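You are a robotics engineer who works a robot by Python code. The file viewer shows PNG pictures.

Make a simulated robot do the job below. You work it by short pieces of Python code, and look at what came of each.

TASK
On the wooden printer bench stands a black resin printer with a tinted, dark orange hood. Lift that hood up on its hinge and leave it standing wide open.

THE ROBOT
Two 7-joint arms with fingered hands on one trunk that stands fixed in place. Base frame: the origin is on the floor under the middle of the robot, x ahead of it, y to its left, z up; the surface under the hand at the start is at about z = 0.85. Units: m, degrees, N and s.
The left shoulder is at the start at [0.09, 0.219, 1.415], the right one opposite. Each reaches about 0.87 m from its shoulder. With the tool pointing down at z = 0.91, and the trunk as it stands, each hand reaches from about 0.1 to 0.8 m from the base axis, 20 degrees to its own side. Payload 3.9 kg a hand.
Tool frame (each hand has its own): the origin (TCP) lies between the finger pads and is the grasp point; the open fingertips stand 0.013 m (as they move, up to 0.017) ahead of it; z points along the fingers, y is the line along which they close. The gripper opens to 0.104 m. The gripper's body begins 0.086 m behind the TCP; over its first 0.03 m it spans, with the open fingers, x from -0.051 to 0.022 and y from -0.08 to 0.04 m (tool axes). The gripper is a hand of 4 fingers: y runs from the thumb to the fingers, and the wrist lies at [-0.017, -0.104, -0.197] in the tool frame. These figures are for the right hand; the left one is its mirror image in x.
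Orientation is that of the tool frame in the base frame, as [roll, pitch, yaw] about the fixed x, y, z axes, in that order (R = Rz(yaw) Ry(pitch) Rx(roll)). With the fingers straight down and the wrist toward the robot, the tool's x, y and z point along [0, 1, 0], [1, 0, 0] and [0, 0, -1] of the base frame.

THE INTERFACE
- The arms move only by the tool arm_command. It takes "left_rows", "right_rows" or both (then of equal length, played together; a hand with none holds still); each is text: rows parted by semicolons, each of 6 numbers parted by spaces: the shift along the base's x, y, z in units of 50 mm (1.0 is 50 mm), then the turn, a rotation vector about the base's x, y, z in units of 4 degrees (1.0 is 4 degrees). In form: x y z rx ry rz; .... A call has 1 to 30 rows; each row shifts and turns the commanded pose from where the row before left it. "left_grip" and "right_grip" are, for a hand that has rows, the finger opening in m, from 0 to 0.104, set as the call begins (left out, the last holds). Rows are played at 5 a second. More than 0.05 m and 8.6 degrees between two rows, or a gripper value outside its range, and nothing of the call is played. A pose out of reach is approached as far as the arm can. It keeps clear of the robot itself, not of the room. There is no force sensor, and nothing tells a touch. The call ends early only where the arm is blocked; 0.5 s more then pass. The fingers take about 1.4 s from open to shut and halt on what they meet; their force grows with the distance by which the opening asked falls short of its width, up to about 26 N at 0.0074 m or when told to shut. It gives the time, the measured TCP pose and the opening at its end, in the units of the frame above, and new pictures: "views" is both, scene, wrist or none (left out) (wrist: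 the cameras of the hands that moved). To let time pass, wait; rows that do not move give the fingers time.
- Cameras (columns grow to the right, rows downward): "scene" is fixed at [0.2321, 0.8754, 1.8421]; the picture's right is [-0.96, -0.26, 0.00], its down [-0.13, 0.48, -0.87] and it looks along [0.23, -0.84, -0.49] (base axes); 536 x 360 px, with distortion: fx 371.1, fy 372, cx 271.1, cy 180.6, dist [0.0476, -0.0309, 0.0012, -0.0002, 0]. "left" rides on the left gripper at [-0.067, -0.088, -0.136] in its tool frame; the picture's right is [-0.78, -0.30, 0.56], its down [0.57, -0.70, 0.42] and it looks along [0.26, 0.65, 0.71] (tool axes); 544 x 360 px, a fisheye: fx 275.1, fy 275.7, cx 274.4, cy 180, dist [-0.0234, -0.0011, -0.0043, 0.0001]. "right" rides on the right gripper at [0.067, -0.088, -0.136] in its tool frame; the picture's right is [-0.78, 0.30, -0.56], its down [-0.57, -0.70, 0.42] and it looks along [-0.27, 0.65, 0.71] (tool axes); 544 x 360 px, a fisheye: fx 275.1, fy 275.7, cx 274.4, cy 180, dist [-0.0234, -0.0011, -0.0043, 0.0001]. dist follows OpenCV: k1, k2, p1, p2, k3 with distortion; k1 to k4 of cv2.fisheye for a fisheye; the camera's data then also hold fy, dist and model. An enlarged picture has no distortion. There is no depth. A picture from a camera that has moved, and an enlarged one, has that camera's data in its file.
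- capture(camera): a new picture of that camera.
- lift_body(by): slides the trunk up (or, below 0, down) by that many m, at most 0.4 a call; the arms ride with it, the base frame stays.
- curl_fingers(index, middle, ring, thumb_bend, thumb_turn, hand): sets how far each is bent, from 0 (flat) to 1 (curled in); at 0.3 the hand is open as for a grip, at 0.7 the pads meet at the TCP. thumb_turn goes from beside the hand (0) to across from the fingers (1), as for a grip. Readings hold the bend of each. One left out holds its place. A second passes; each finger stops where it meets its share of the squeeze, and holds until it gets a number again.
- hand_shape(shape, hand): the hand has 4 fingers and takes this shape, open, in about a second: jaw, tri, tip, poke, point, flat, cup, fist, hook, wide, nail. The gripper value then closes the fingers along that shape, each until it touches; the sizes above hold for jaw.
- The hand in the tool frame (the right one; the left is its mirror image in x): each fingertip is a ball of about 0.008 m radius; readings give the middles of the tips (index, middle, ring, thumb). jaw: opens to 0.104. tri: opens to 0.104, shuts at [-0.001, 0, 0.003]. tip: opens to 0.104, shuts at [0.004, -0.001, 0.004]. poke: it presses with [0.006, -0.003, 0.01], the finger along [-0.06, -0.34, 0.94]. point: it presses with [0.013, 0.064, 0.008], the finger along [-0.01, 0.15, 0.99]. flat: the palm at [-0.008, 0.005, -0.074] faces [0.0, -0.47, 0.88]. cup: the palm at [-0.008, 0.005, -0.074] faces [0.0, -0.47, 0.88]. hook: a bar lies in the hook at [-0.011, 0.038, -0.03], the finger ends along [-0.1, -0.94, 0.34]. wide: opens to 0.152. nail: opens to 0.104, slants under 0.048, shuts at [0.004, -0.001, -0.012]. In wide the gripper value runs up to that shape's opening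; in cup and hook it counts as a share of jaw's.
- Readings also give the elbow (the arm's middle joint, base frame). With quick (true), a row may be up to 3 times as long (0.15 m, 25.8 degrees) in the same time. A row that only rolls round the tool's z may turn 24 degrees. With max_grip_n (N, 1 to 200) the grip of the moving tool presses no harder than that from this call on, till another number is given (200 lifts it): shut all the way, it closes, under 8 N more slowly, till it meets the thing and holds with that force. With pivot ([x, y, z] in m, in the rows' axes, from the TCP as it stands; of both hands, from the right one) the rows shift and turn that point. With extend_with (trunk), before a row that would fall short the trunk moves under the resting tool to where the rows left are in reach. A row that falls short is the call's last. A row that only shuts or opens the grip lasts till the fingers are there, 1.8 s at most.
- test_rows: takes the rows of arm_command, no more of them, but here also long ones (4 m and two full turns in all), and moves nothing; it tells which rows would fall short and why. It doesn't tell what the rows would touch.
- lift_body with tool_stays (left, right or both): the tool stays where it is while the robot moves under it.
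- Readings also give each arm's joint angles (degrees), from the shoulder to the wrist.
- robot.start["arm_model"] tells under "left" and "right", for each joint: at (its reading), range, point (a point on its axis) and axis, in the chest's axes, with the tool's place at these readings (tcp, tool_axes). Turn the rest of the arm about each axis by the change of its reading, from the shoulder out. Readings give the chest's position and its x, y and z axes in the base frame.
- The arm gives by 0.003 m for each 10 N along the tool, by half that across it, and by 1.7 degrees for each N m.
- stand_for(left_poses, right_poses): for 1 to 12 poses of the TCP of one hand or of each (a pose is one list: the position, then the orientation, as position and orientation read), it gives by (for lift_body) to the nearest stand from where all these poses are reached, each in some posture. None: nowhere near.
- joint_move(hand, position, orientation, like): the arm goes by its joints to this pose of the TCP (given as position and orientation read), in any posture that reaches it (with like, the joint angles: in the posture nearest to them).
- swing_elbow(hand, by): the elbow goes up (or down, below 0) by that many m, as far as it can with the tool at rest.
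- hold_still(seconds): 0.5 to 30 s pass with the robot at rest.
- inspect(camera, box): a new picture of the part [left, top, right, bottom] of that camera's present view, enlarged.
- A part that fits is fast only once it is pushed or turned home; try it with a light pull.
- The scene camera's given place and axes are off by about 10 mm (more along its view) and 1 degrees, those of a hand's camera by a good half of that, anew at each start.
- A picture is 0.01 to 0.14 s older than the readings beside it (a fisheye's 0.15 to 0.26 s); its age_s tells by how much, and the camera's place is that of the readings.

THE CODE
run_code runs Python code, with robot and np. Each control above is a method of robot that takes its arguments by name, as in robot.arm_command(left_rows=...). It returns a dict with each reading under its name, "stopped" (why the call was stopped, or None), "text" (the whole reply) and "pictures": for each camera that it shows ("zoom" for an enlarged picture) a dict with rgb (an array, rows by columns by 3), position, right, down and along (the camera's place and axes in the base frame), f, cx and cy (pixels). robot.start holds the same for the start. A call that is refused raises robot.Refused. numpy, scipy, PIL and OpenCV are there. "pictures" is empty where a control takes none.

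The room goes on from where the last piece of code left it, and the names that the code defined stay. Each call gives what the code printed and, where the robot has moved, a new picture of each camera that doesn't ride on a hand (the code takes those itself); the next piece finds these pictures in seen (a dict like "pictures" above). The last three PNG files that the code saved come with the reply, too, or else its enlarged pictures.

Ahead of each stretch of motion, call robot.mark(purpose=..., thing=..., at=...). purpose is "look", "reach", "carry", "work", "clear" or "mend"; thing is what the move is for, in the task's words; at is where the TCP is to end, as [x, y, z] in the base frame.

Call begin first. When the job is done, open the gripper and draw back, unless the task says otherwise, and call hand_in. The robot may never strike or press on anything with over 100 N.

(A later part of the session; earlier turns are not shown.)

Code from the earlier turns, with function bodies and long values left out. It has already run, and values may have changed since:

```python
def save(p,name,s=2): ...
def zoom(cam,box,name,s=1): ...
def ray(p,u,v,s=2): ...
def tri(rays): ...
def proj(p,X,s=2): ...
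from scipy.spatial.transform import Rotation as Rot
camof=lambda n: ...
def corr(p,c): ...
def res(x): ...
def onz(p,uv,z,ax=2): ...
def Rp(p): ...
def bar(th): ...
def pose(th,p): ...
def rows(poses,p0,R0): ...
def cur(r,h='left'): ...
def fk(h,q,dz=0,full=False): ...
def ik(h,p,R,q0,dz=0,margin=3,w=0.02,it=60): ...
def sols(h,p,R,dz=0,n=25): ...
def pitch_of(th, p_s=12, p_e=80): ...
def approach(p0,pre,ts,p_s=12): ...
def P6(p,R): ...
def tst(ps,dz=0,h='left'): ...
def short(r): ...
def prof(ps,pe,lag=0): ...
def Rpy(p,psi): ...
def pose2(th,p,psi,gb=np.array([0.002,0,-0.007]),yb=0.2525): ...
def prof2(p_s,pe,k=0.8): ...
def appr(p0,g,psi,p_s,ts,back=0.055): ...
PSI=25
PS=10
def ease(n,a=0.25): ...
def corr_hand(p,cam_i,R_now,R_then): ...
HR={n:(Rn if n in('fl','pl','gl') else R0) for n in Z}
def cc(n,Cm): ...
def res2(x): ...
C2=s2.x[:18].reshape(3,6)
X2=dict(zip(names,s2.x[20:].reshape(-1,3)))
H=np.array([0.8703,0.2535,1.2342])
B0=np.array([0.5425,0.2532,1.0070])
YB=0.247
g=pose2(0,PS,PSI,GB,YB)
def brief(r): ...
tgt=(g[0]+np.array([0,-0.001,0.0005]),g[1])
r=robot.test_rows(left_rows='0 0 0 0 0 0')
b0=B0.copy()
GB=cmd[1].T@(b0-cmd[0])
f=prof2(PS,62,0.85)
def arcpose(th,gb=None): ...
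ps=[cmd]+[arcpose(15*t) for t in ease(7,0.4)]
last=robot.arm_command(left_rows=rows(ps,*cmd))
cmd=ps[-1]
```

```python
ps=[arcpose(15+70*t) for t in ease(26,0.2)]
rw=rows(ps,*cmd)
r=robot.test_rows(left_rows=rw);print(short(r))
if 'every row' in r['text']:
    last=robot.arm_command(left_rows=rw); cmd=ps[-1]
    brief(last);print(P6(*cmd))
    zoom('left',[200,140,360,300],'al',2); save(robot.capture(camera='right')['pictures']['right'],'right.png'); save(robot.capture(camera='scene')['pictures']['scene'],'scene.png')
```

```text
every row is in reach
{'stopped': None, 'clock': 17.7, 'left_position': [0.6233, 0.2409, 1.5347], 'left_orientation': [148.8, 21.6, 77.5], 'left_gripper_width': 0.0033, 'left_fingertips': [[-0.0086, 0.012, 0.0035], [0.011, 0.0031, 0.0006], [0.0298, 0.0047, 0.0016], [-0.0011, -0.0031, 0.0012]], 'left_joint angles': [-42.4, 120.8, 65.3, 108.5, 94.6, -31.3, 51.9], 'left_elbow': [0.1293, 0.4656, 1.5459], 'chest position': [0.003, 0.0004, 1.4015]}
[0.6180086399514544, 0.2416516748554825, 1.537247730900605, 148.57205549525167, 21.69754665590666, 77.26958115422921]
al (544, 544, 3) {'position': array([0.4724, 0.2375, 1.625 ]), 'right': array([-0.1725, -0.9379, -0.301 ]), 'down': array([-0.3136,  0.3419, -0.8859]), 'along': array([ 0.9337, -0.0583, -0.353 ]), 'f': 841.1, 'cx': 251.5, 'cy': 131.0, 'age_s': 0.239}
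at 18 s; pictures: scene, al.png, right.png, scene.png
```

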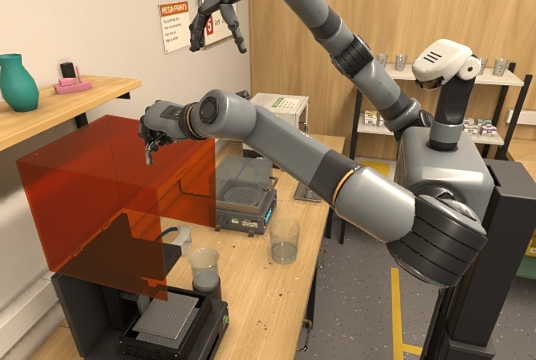

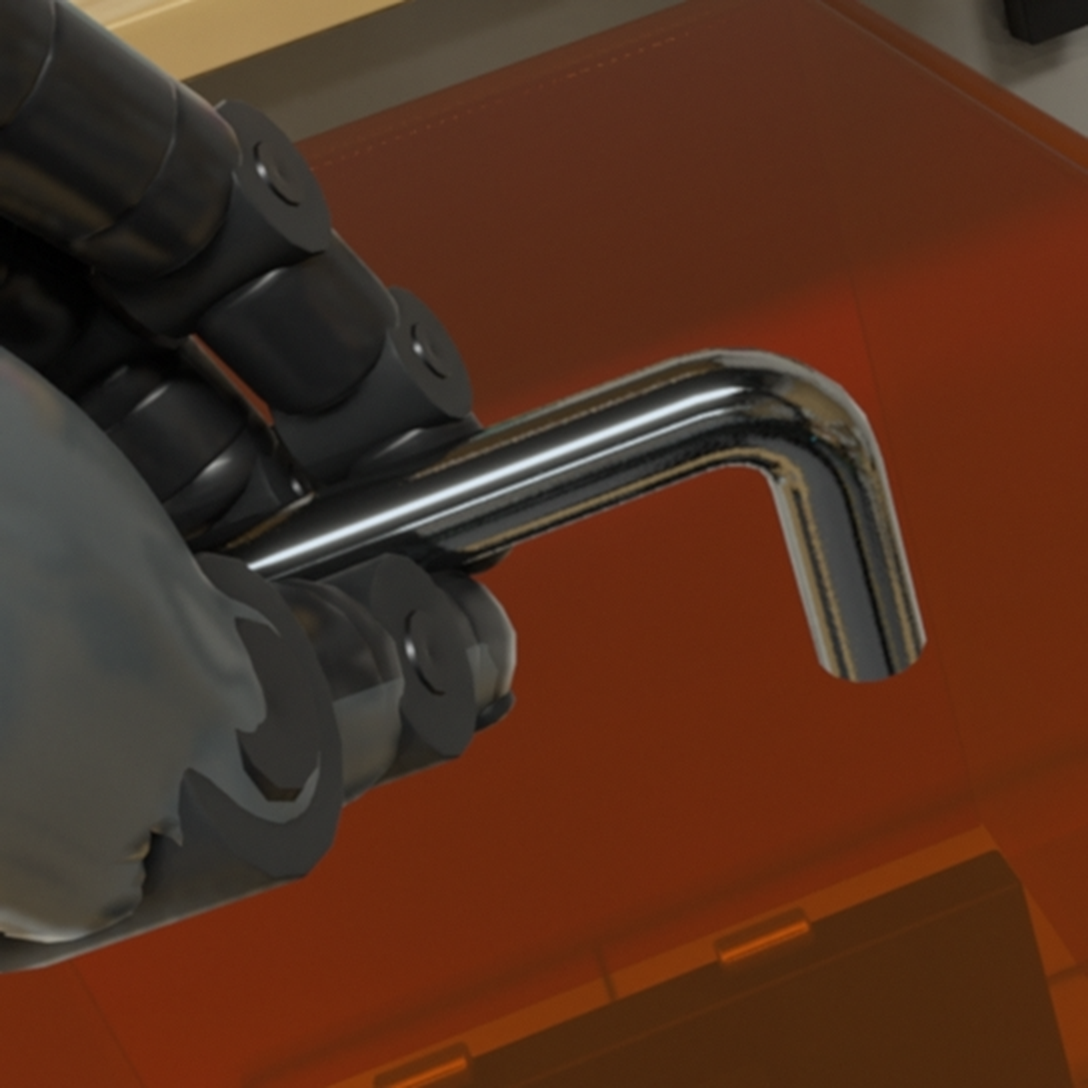

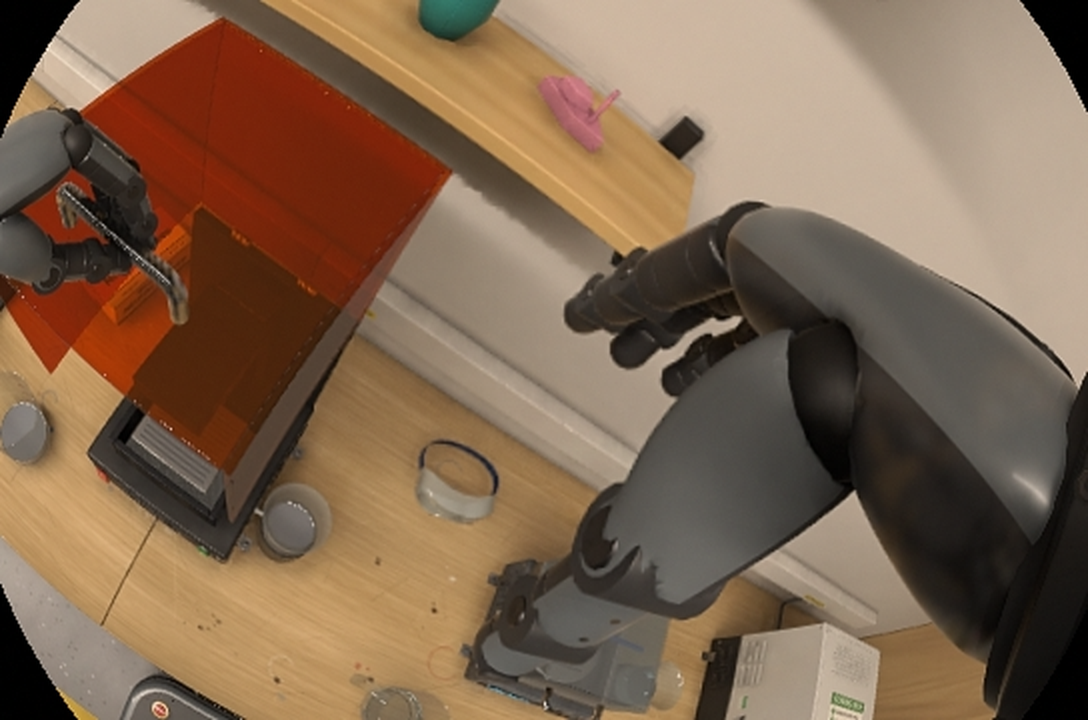

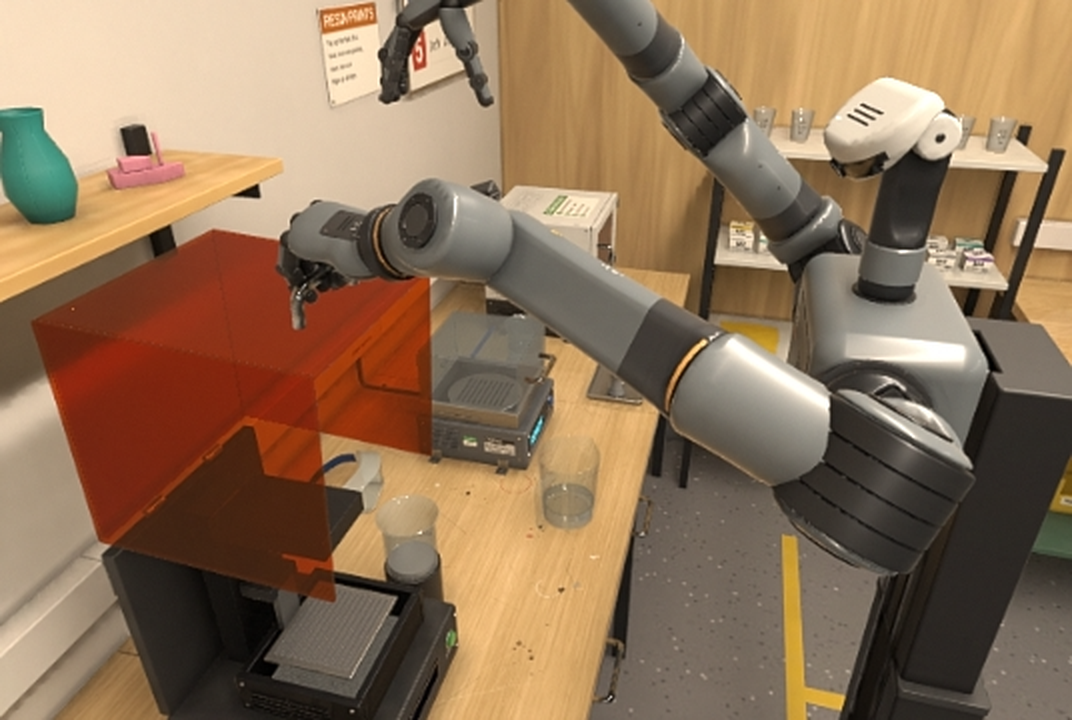

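```python
zoom('scene',[0,60,170,200],'ts',2); zoom('right',[90,0,250,120],'tr',2); zoom('left',[130,40,400,220],'tl',2)
```

```text
ts (357, 536, 3) {'position': array([0.2321, 0.8754, 1.8421]), 'right': array([-0.9649, -0.2628,  0.    ]), 'down': array([-0.1296,  0.4759, -0.8699]), 'along': array([ 0.2286, -0.8393, -0.4932]), 'f': 955.0, 'cx': 690.7, 'cy': 307.7, 'age_s': 0.074}
tr (544, 544, 3) {'position': array([0.4975, 0.0862, 1.8145]), 'right': array([ 0.2979, -0.7765,  0.5553]), 'down': array([-0.7033, -0.5718, -0.4224]), 'along': array([ 0.6456, -0.2646, -0.7164]), 'f': 582.6, 'cx': 596.6, 'cy': 627.1, 'age_s': 0.169}
tl (544, 544, 3) {'position': array([0.4724, 0.2375, 1.625 ]), 'right': array([-0.1725, -0.9379, -0.301 ]), 'down': array([-0.3136,  0.3419, -0.8859]), 'along': array([ 0.9337, -0.0583, -0.353 ]), 'f': 449.5, 'cx': 295.1, 'cy': 378.1, 'age_s': 0.239}
at 18 s; pictures: ts.png, tr.png, tl.png
```

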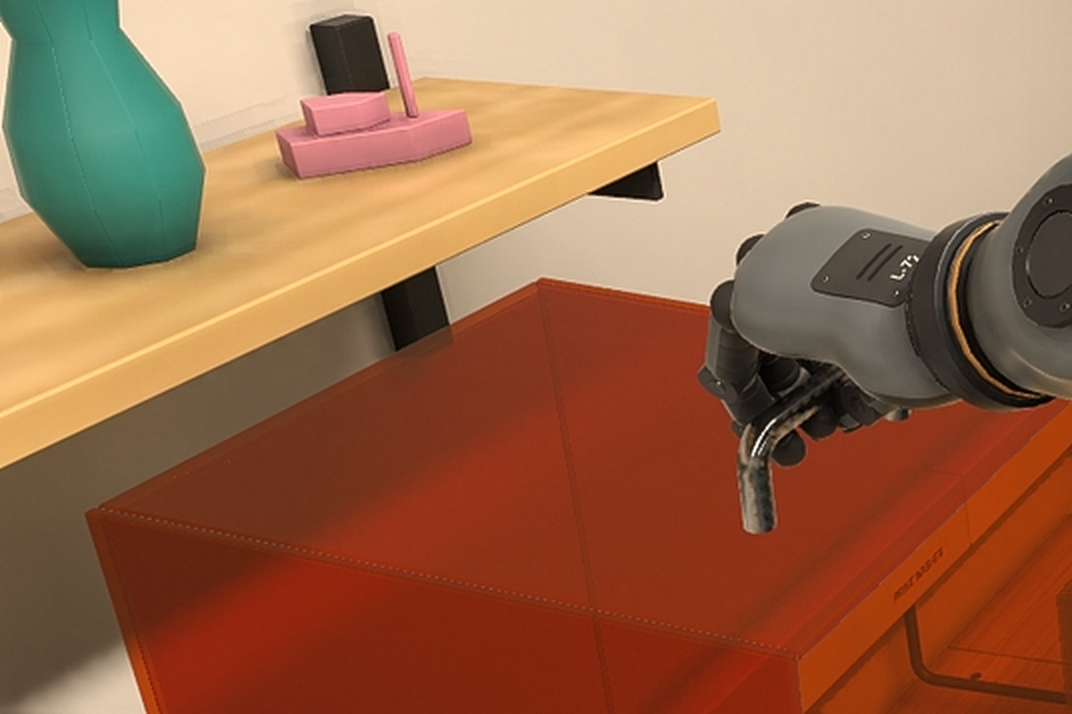

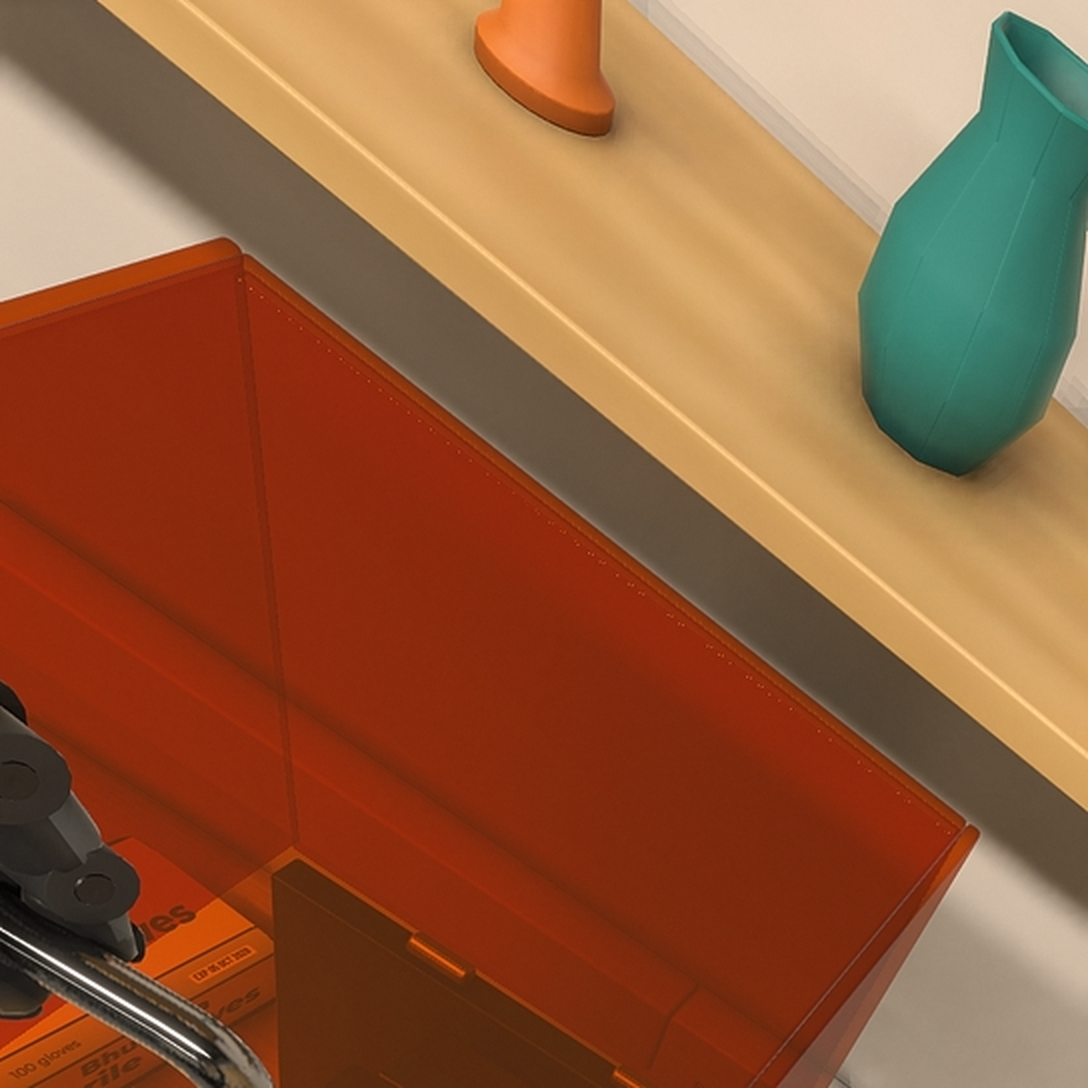

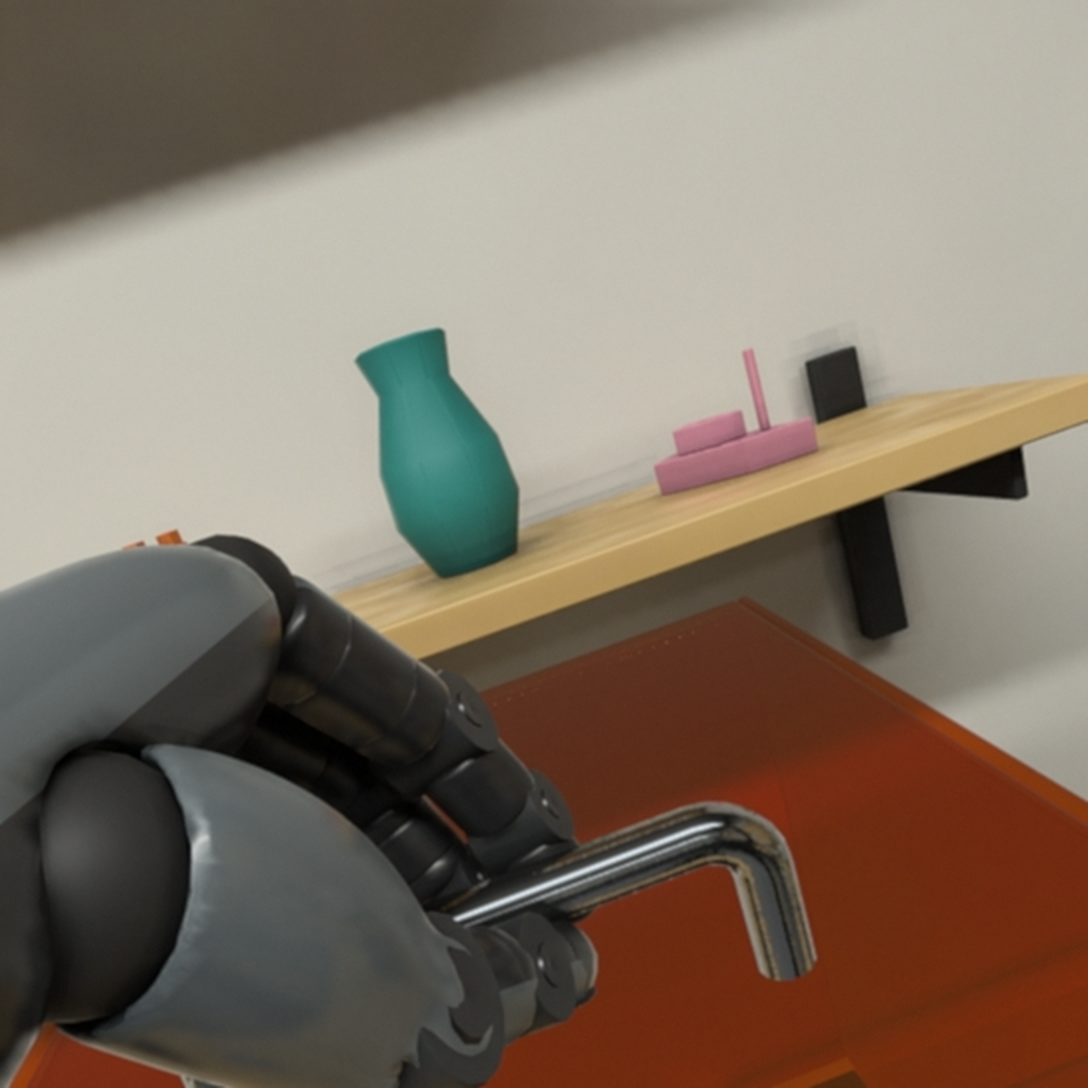

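```python
pn,Rn2=cur(last)
HR['tl']=Rn2
ZT={n:cc(n,C2) for n in('ts','tr','tl')}
# the right camera stands still: keep its first reading of the pose
for a in('position','right','down','along'): ZT['tr'][a]=cc('zr',C2)[a]
cR,e=tri([ray(ZT['ts'],540,279),ray(ZT['tr'],978,829),ray(ZT['tl'],746,597)]);print('corner R',cR,e)
cL,e=tri([ray(ZT['ts'],85,513),ray(ZT['tr'],228,238)]);print('corner L',cL,e)
print('mast',tri([ray(ZT['ts'],393,35),ray(ZT['tl'],748,350),ray(cc('sr',C2),772,491)]))
print('bracket',tri([ray(ZT['ts'],662,198),ray(ZT['tl'],1027,495)]))
def linefit(ob):
    A=[];b=[]
    for n,uv in ob:
        o,d=ray(ZT[n],*uv);nn=np.cross(d,[0,1,0]);nn/=np.linalg.norm(nn);A.append(nn[[0,2]]);b.append(nn@o)
    x=np.linalg.lstsq(np.array(A),np.array(b),rcond=None)[0];return x,np.array(A)@x-b
lo=linefit([('ts',(0,468)),('ts',(380,292)),('tr',(98,0)),('tr',(1087,806)),('tl',(422,657)),('tl',(835,512))]);print('shelf lower edge',lo)
print('shelf upper edge',linefit([('ts',(0,414)),('tr',(255,0)),('tr',(1087,755)),('tl',(385,632)),('tl',(800,477))]))
he=linefit([('ts',(102,505)),('ts',(540,279)),('tr',(245,254)),('tr',(967,822)),('tl',(490,690)),('tl',(740,599))]);print('hood edge',he)
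for nm,p in(('shelf',lo[0]),('hood',he[0]),('cR',cR[[0,2]]),('cL',cL[[0,2]]),('closed',X2['tfr'][[0,2]])):
    v=p-H[[0,2]];print(nm,np.linalg.norm(v),np.degrees(np.arctan2(v[1],-v[0])))
```

```text
corner R [0.8546 0.1193 1.524 ] [0.3, 1.1, 0.9]
corner L [0.8524 0.3881 1.5254] [0.3, 0.3]
mast (array([0.9677, 0.0507, 1.6199]), [0.7, 1.6, 1.2])
bracket (array([ 0.8985, -0.0464,  1.5124]), [0.8, 0.8])
shelf lower edge (array([0.8794, 1.5425]), array([-0.0001,  0.0011,  0.    , -0.0006, -0.0009,  0.0005]))
shelf upper edge (array([0.8915, 1.5588]), array([ 0.0029, -0.0079,  0.0057,  0.0013, -0.0019]))
hood edge (array([0.8501, 1.5261]), array([-0.0004, -0.0002,  0.0001,  0.0002,  0.0002,  0.0001]))
shelf 0.3083928475837164 91.6950460579943
hood 0.2926169194276084 86.04819963623095
cR 0.2902090149669596 86.89967001479154
cL 0.2917518072034962 86.4737885720419
closed 0.2911936219918635 1.1941576877565923
at 18 s; pictures: none, as the robot has not moved
```

```python
p85=float(f(85));print(p85)
for pe in (55,58,60,62,66):
    ths=np.arange(87.5,107.6,2.5)
    ps=[pose2(t,p85+(pe-p85)*(t-85)/20,PSI,GB,YB) for t in ths]
    print(pe,short(robot.test_rows(left_rows=rows(ps,*cmd))))
```

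```text
61.02145922746781
55 left hand would fall short: row 9 (row 9: joint 1, 2 at its end (1 is at the shoulder); short by 0.01 m and 0.0 degrees; another posture of the arm reaches the last pose; with extend_with the robot looks for a place from which the rows are in reach)
58 left hand would fall short: row 9 (row 9: joint 1, 2 at its end (1 is at the shoulder); short by 0.018 m and 0.0 degrees; another posture of the arm reaches the last pose; with extend_with the robot looks for a place from which the rows are in reach)
60 left hand would fall short: row 8, 9 (row 8: joint 1, 2 at its end (1 is at the shoulder); short by 0.006 m and 0.0 degrees; another posture of the arm reaches the last pose; with extend_with the robot looks for a place from which the rows are in reach)
62 left hand would fall short: row 8, 9 (row 8: joint 1, 2 at its end (1 is at the shoulder); short by 0.011 m and 0.0 degrees; another posture of the arm reaches the last pose; with extend_with the robot looks for a place from which the rows are in reach)
66 left hand would fall short: row 7, 8, 9 (row 7: joint 2 at its end (1 is at the shoulder); short by 0.005 m and 0.0 degrees; another posture of the arm reaches the last pose; with extend_with the robot looks for a place from which the rows are in reach)
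at 18 s; pictures: scene
```

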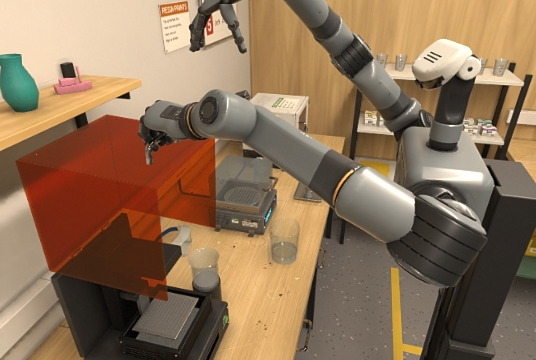

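```python
def endpose(t): return pose2(t,p85+(58-p85)*(t-85)/20,PSI,GB,YB)
TH=85
def step(to,n=3):
    global cmd,last,TH
    ps=[endpose(TH+(to-TH)*t) for t in ease(n,0.5)]
    last=robot.arm_command(left_rows=rows(ps,*cmd));cmd=ps[-1];TH=to
    p,R=cur(last);v=bar(to)-H;v[1]=0;v/=np.linalg.norm(v);tg=np.array([v[2],0,-v[0]])
    d=p-cmd[0]
    print(to,last['stopped'],last['clock'],'tang %.4f rad %.4f'%(d@tg,d@v),np.degrees(Rot.from_matrix(R@cmd[1].T).as_rotvec()).round(1),last['left_fingertips'],last['left_joint angles'])
    return last['stopped'] is None and d@tg>-0.005 and last['left_fingertips'][3][1]>-0.008
for to in (88.5,92,95,98):
    if not step(to):break
zoom('left',[200,140,360,300],'al',2);zoom('scene',[0,60,240,310],'ts',2)
```

```text
88.5 None 18.7 tang 0.0018 rad -0.0057 [0.2 0.4 0.3] [[-0.0081, 0.0108, 0.0031], [0.011, 0.0031, 0.0006], [0.0298, 0.0047, 0.0016], [0.0005, -0.0029, 0.0015]] [-42.7, 125.0, 65.7, 102.7, 98.9, -30.9, 48.5]
92 None 19.6 tang 0.0033 rad -0.0068 [ 0.2  0.7 -0.1] [[-0.0081, 0.0108, 0.0031], [0.011, 0.0031, 0.0006], [0.0298, 0.0047, 0.0016], [0.0005, -0.0029, 0.0015]] [-44.1, 129.7, 66.9, 95.6, 105.1, -30.6, 42.9]
95 None 20.6 tang 0.0027 rad -0.0078 [0.4 0.8 0.1] [[-0.0081, 0.0108, 0.0031], [0.011, 0.0031, 0.0006], [0.0298, 0.0047, 0.0016], [0.0005, -0.0029, 0.0015]] [-45.5, 133.6, 67.8, 89.9, 108.4, -30.7, 39.4]
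98 None 21.6 tang 0.0017 rad -0.0080 [0.5 0.6 0.3] [[-0.0081, 0.0108, 0.0031], [0.011, 0.0031, 0.0006], [0.0298, 0.0047, 0.0016], [0.0005, -0.0029, 0.0015]] [-47.5, 137.7, 69.5, 83.3, 112.3, -31.1, 35.5]
al (544, 544, 3) {'position': array([0.5467, 0.2373, 1.6686]), 'right': array([-0.1633, -0.9373, -0.3078]), 'down': array([-0.2927,  0.344 , -0.8922]), 'along': array([ 0.9422, -0.0556, -0.3306]), 'f': 841.1, 'cx': 251.5, 'cy': 131.0, 'age_s': 0.242}
ts (357, 536, 3) {'position': array([0.2321, 0.8754, 1.8421]), 'right': array([-0.9649, -0.2628,  0.    ]), 'down': array([-0.1296,  0.4759, -0.8699]), 'along': array([ 0.2286, -0.8393, -0.4932]), 'f': 534.6, 'cx': 386.6, 'cy': 172.5, 'age_s': 0.11}
at 22 s; pictures: scene, al.png, ts.png
```

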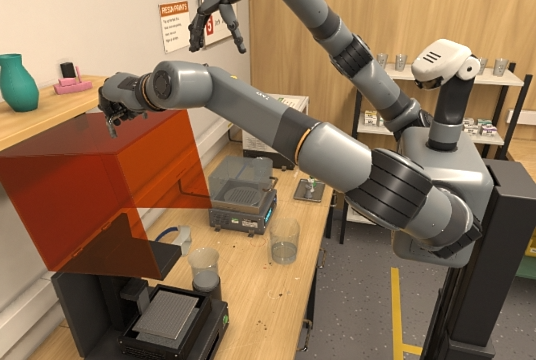

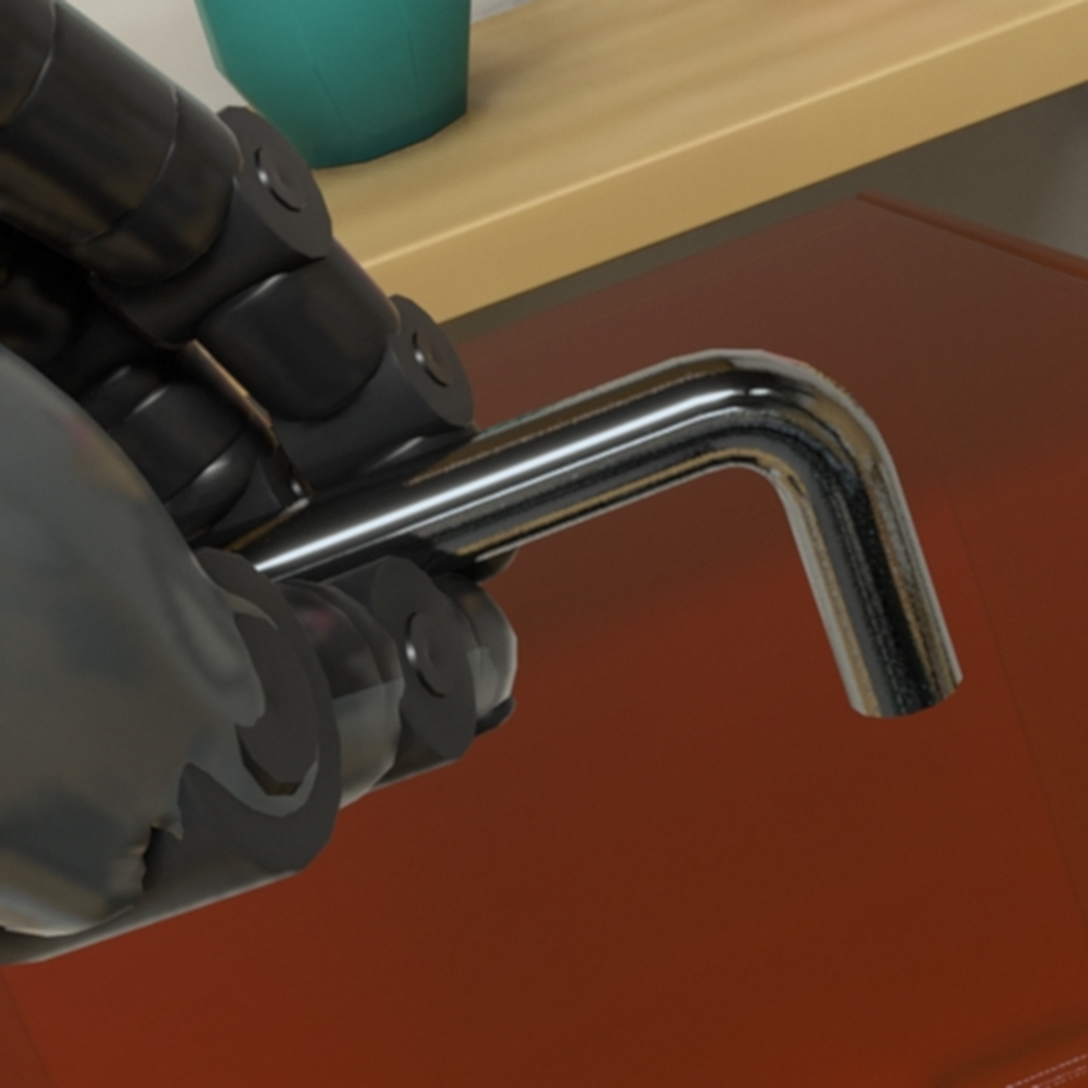

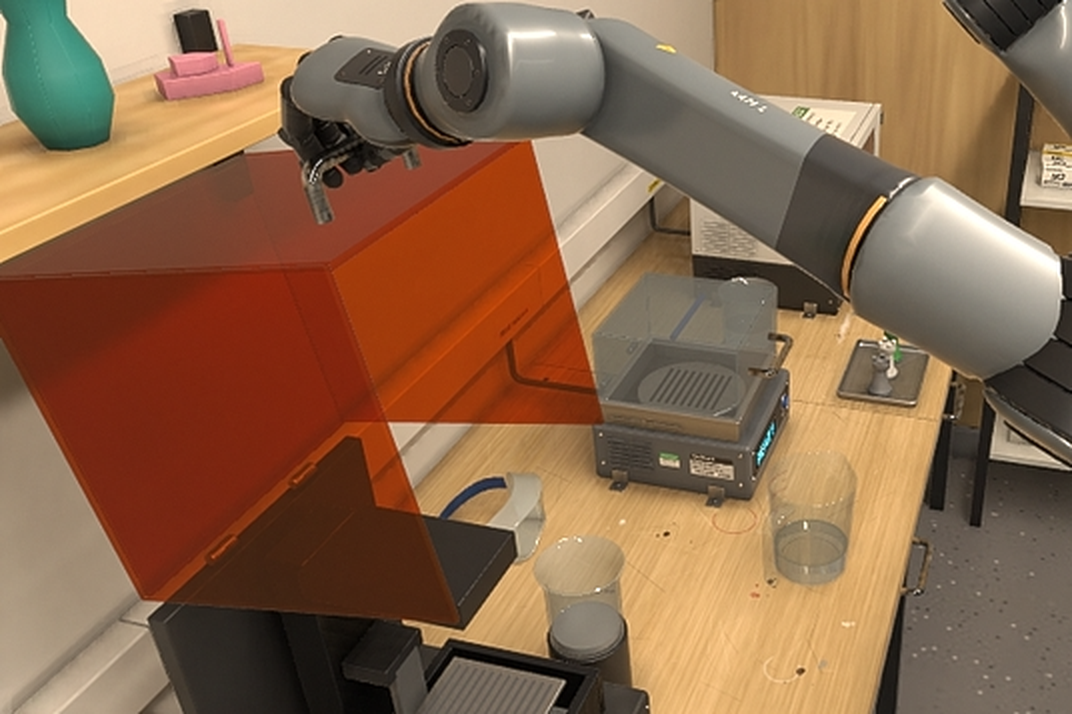

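```python
def endpose(t):
    p,R=pose2(t,p85+(58-p85)*(t-85)/20,PSI,GB,YB)
    v=bar(t)-H;v[1]=0;v/=np.linalg.norm(v)
    return p-v*0.006*np.clip((t-98)/3,0,1),R
for to in (101,104):
    if not step(to):break
zoom('left',[200,100,400,300],'al',2);zoom('scene',[0,60,240,310],'ts',2);zoom('right',[60,0,260,160],'tr',2)
```

```text
101 None 22.7 tang 0.0034 rad -0.0031 [ 0.2  0.4 -0. ] [[-0.0086, 0.009, 0.0035], [0.011, 0.0031, 0.0006], [0.0298, 0.0047, 0.0016], [0.0005, -0.0029, 0.0015]] [-50.7, 142.0, 72.1, 75.8, 116.7, -31.4, 29.9]
104 None 23.9 tang -0.0079 rad -0.0012 [ 0.3 -0.1 -0.1] [[-0.007, 0.0029, 0.0007], [0.0111, -0.0013, 0.0001], [0.0298, 0.0047, 0.0016], [0.0014, -0.0124, 0.0033]] [-53.4, 145.6, 74.2, 69.8, 119.4, -31.7, 25.9]
al (544, 544, 3) {'position': array([0.5718, 0.2397, 1.6776]), 'right': array([-0.1588, -0.9362, -0.3134]), 'down': array([-0.2641,  0.3461, -0.9002]), 'along': array([ 0.9513, -0.0602, -0.3023]), 'f': 650.8, 'cx': 194.9, 'cy': 211.4, 'age_s': 0.227}
ts (357, 536, 3) {'position': array([0.2321, 0.8754, 1.8421]), 'right': array([-0.9649, -0.2628,  0.    ]), 'down': array([-0.1296,  0.4759, -0.8699]), 'along': array([ 0.2286, -0.8393, -0.4932]), 'f': 534.6, 'cx': 386.6, 'cy': 172.5, 'age_s': 0.096}
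tr (544, 544, 3) {'position': array([0.4883, 0.0866, 1.8184]), 'right': array([ 0.2942, -0.7761,  0.5578]), 'down': array([-0.701 , -0.5719, -0.4259]), 'along': array([ 0.6496, -0.2658, -0.7123]), 'f': 422.5, 'cx': 566.1, 'cy': 524.3, 'age_s': 0.191}
at 24 s; pictures: scene, al.png, ts.png, tr.png
```

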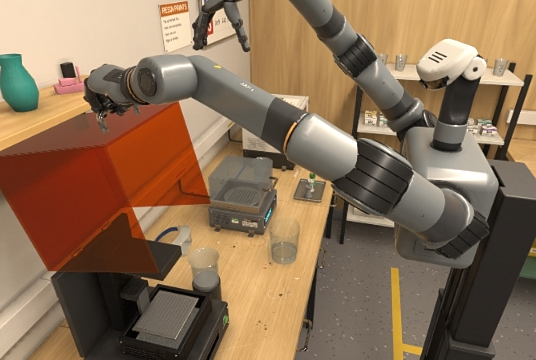

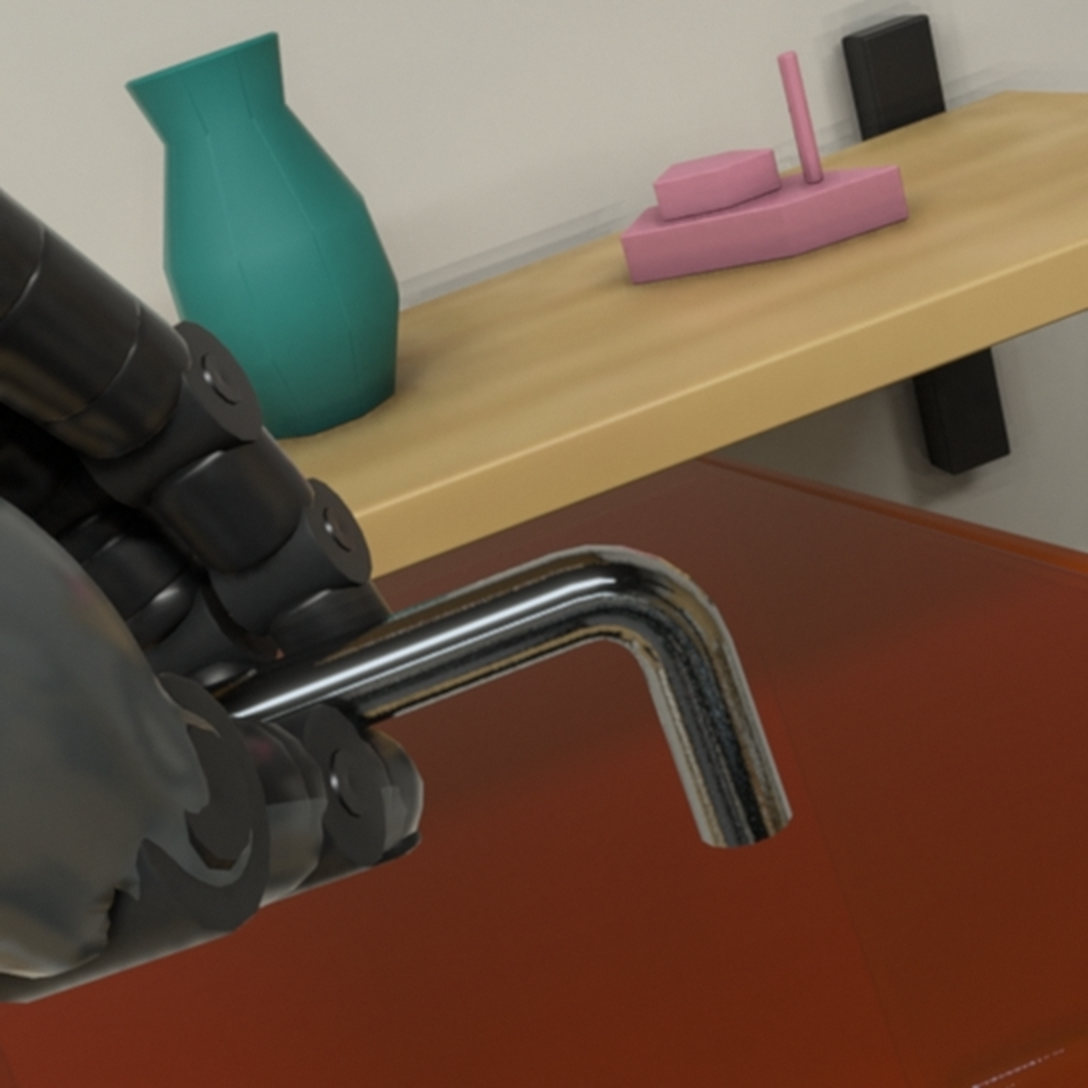

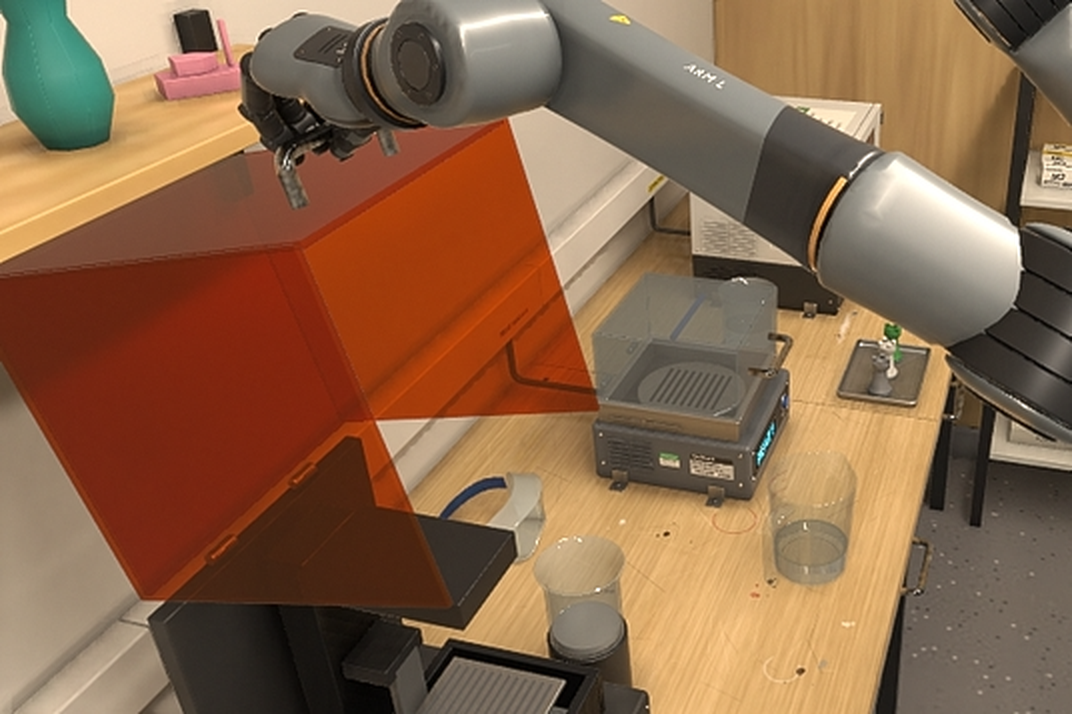

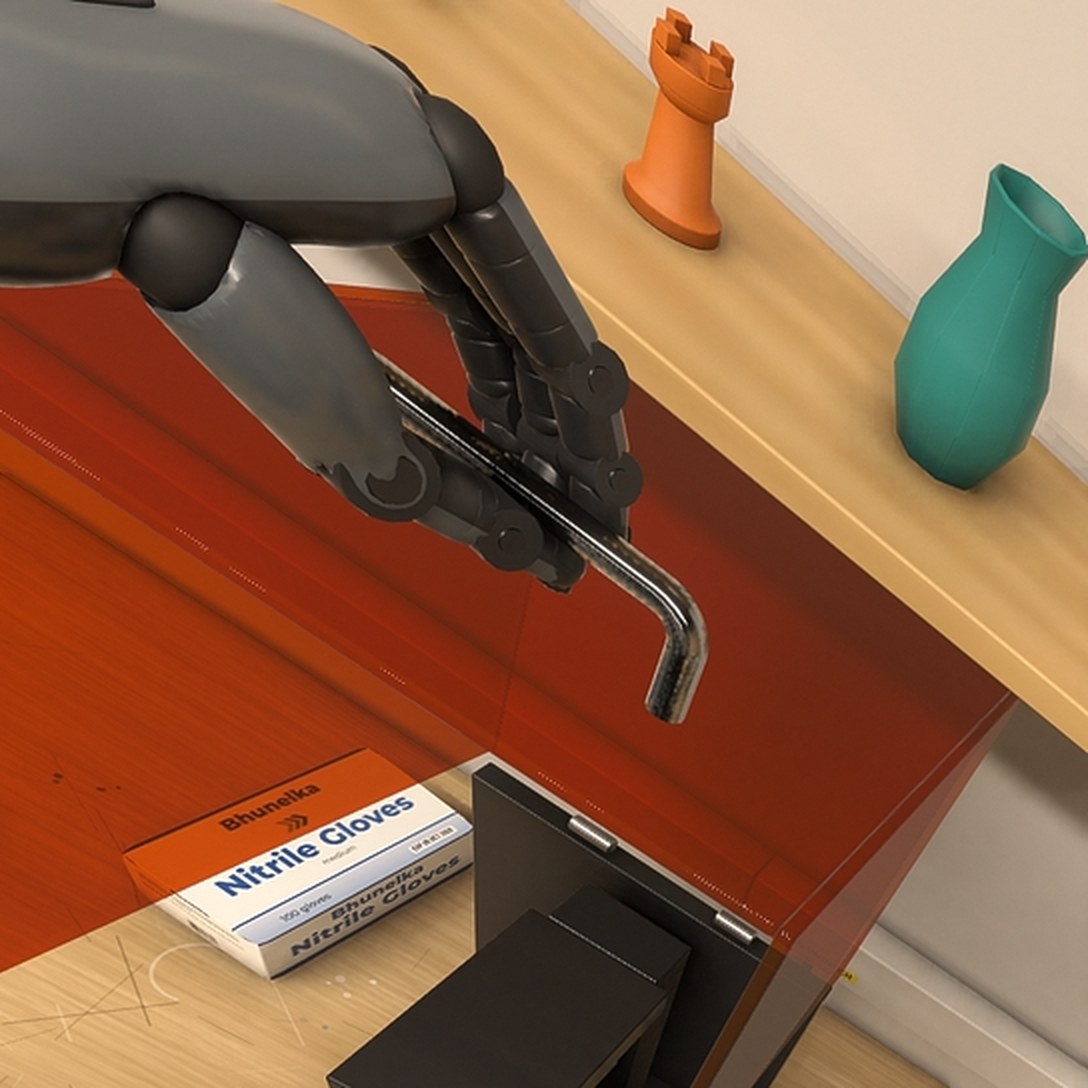

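```python
pA,RA=endpose(101.6)
pA=pA-Rp(58.5)[:,2]*0.004
ps=[(cmd[0]+(pA-cmd[0])*t,RA) for t in ease(4,0.5)]+[(pA,RA)]*2
robot.mark(purpose='clear',thing='handle of the orange hood',at=[float(v) for v in pA])
last=robot.arm_command(left_rows=rows(ps,*cmd),left_grip=0.028);cmd=ps[-1]
brief(last);print(cmd[0])
zoom('left',[200,100,400,300],'al',2);zoom('scene',[0,60,240,310],'ts',2);zoom('right',[60,0,260,160],'tr',2)
```

```text
{'stopped': None, 'clock': 25.8, 'left_position': [0.7163, 0.2423, 1.594], 'left_orientation': [146.1, 21.0, 76.2], 'left_gripper_width': 0.028, 'left_fingertips': [[-0.0098, 0.0223, 0.0035], [0.0118, 0.0216, 0.004], [0.0309, 0.022, 0.0001], [0.0003, -0.0228, 0.0034]], 'left_joint angles': [-50.8, 142.5, 72.5, 74.6, 117.6, -31.7, 28.9], 'left_elbow': [0.2062, 0.3973, 1.5815], 'chest position': [-0.0006, 0.0002, 1.4015]}
[0.7167 0.2417 1.5953]
al (544, 544, 3) {'position': array([0.5622, 0.2383, 1.6787]), 'right': array([-0.1635, -0.9375, -0.3072]), 'down': array([-0.2713,  0.3421, -0.8997]), 'along': array([ 0.9485, -0.0637, -0.3103]), 'f': 650.8, 'cx': 194.9, 'cy': 211.4, 'age_s': 0.246}
ts (357, 536, 3) {'position': array([0.2321, 0.8754, 1.8421]), 'right': array([-0.9649, -0.2628,  0.    ]), 'down': array([-0.1296,  0.4759, -0.8699]), 'along': array([ 0.2286, -0.8393, -0.4932]), 'f': 534.6, 'cx': 386.6, 'cy': 172.5, 'age_s': 0.114}
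tr (544, 544, 3) {'position': array([0.4933, 0.0856, 1.8165]), 'right': array([ 0.2967, -0.776 ,  0.5567]), 'down': array([-0.7024, -0.5723, -0.4233]), 'along': array([ 0.6471, -0.2654, -0.7147]), 'f': 422.5, 'cx': 566.1, 'cy': 524.3, 'age_s': 0.176}
at 26 s; pictures: scene, al.png, ts.png, tr.png
```

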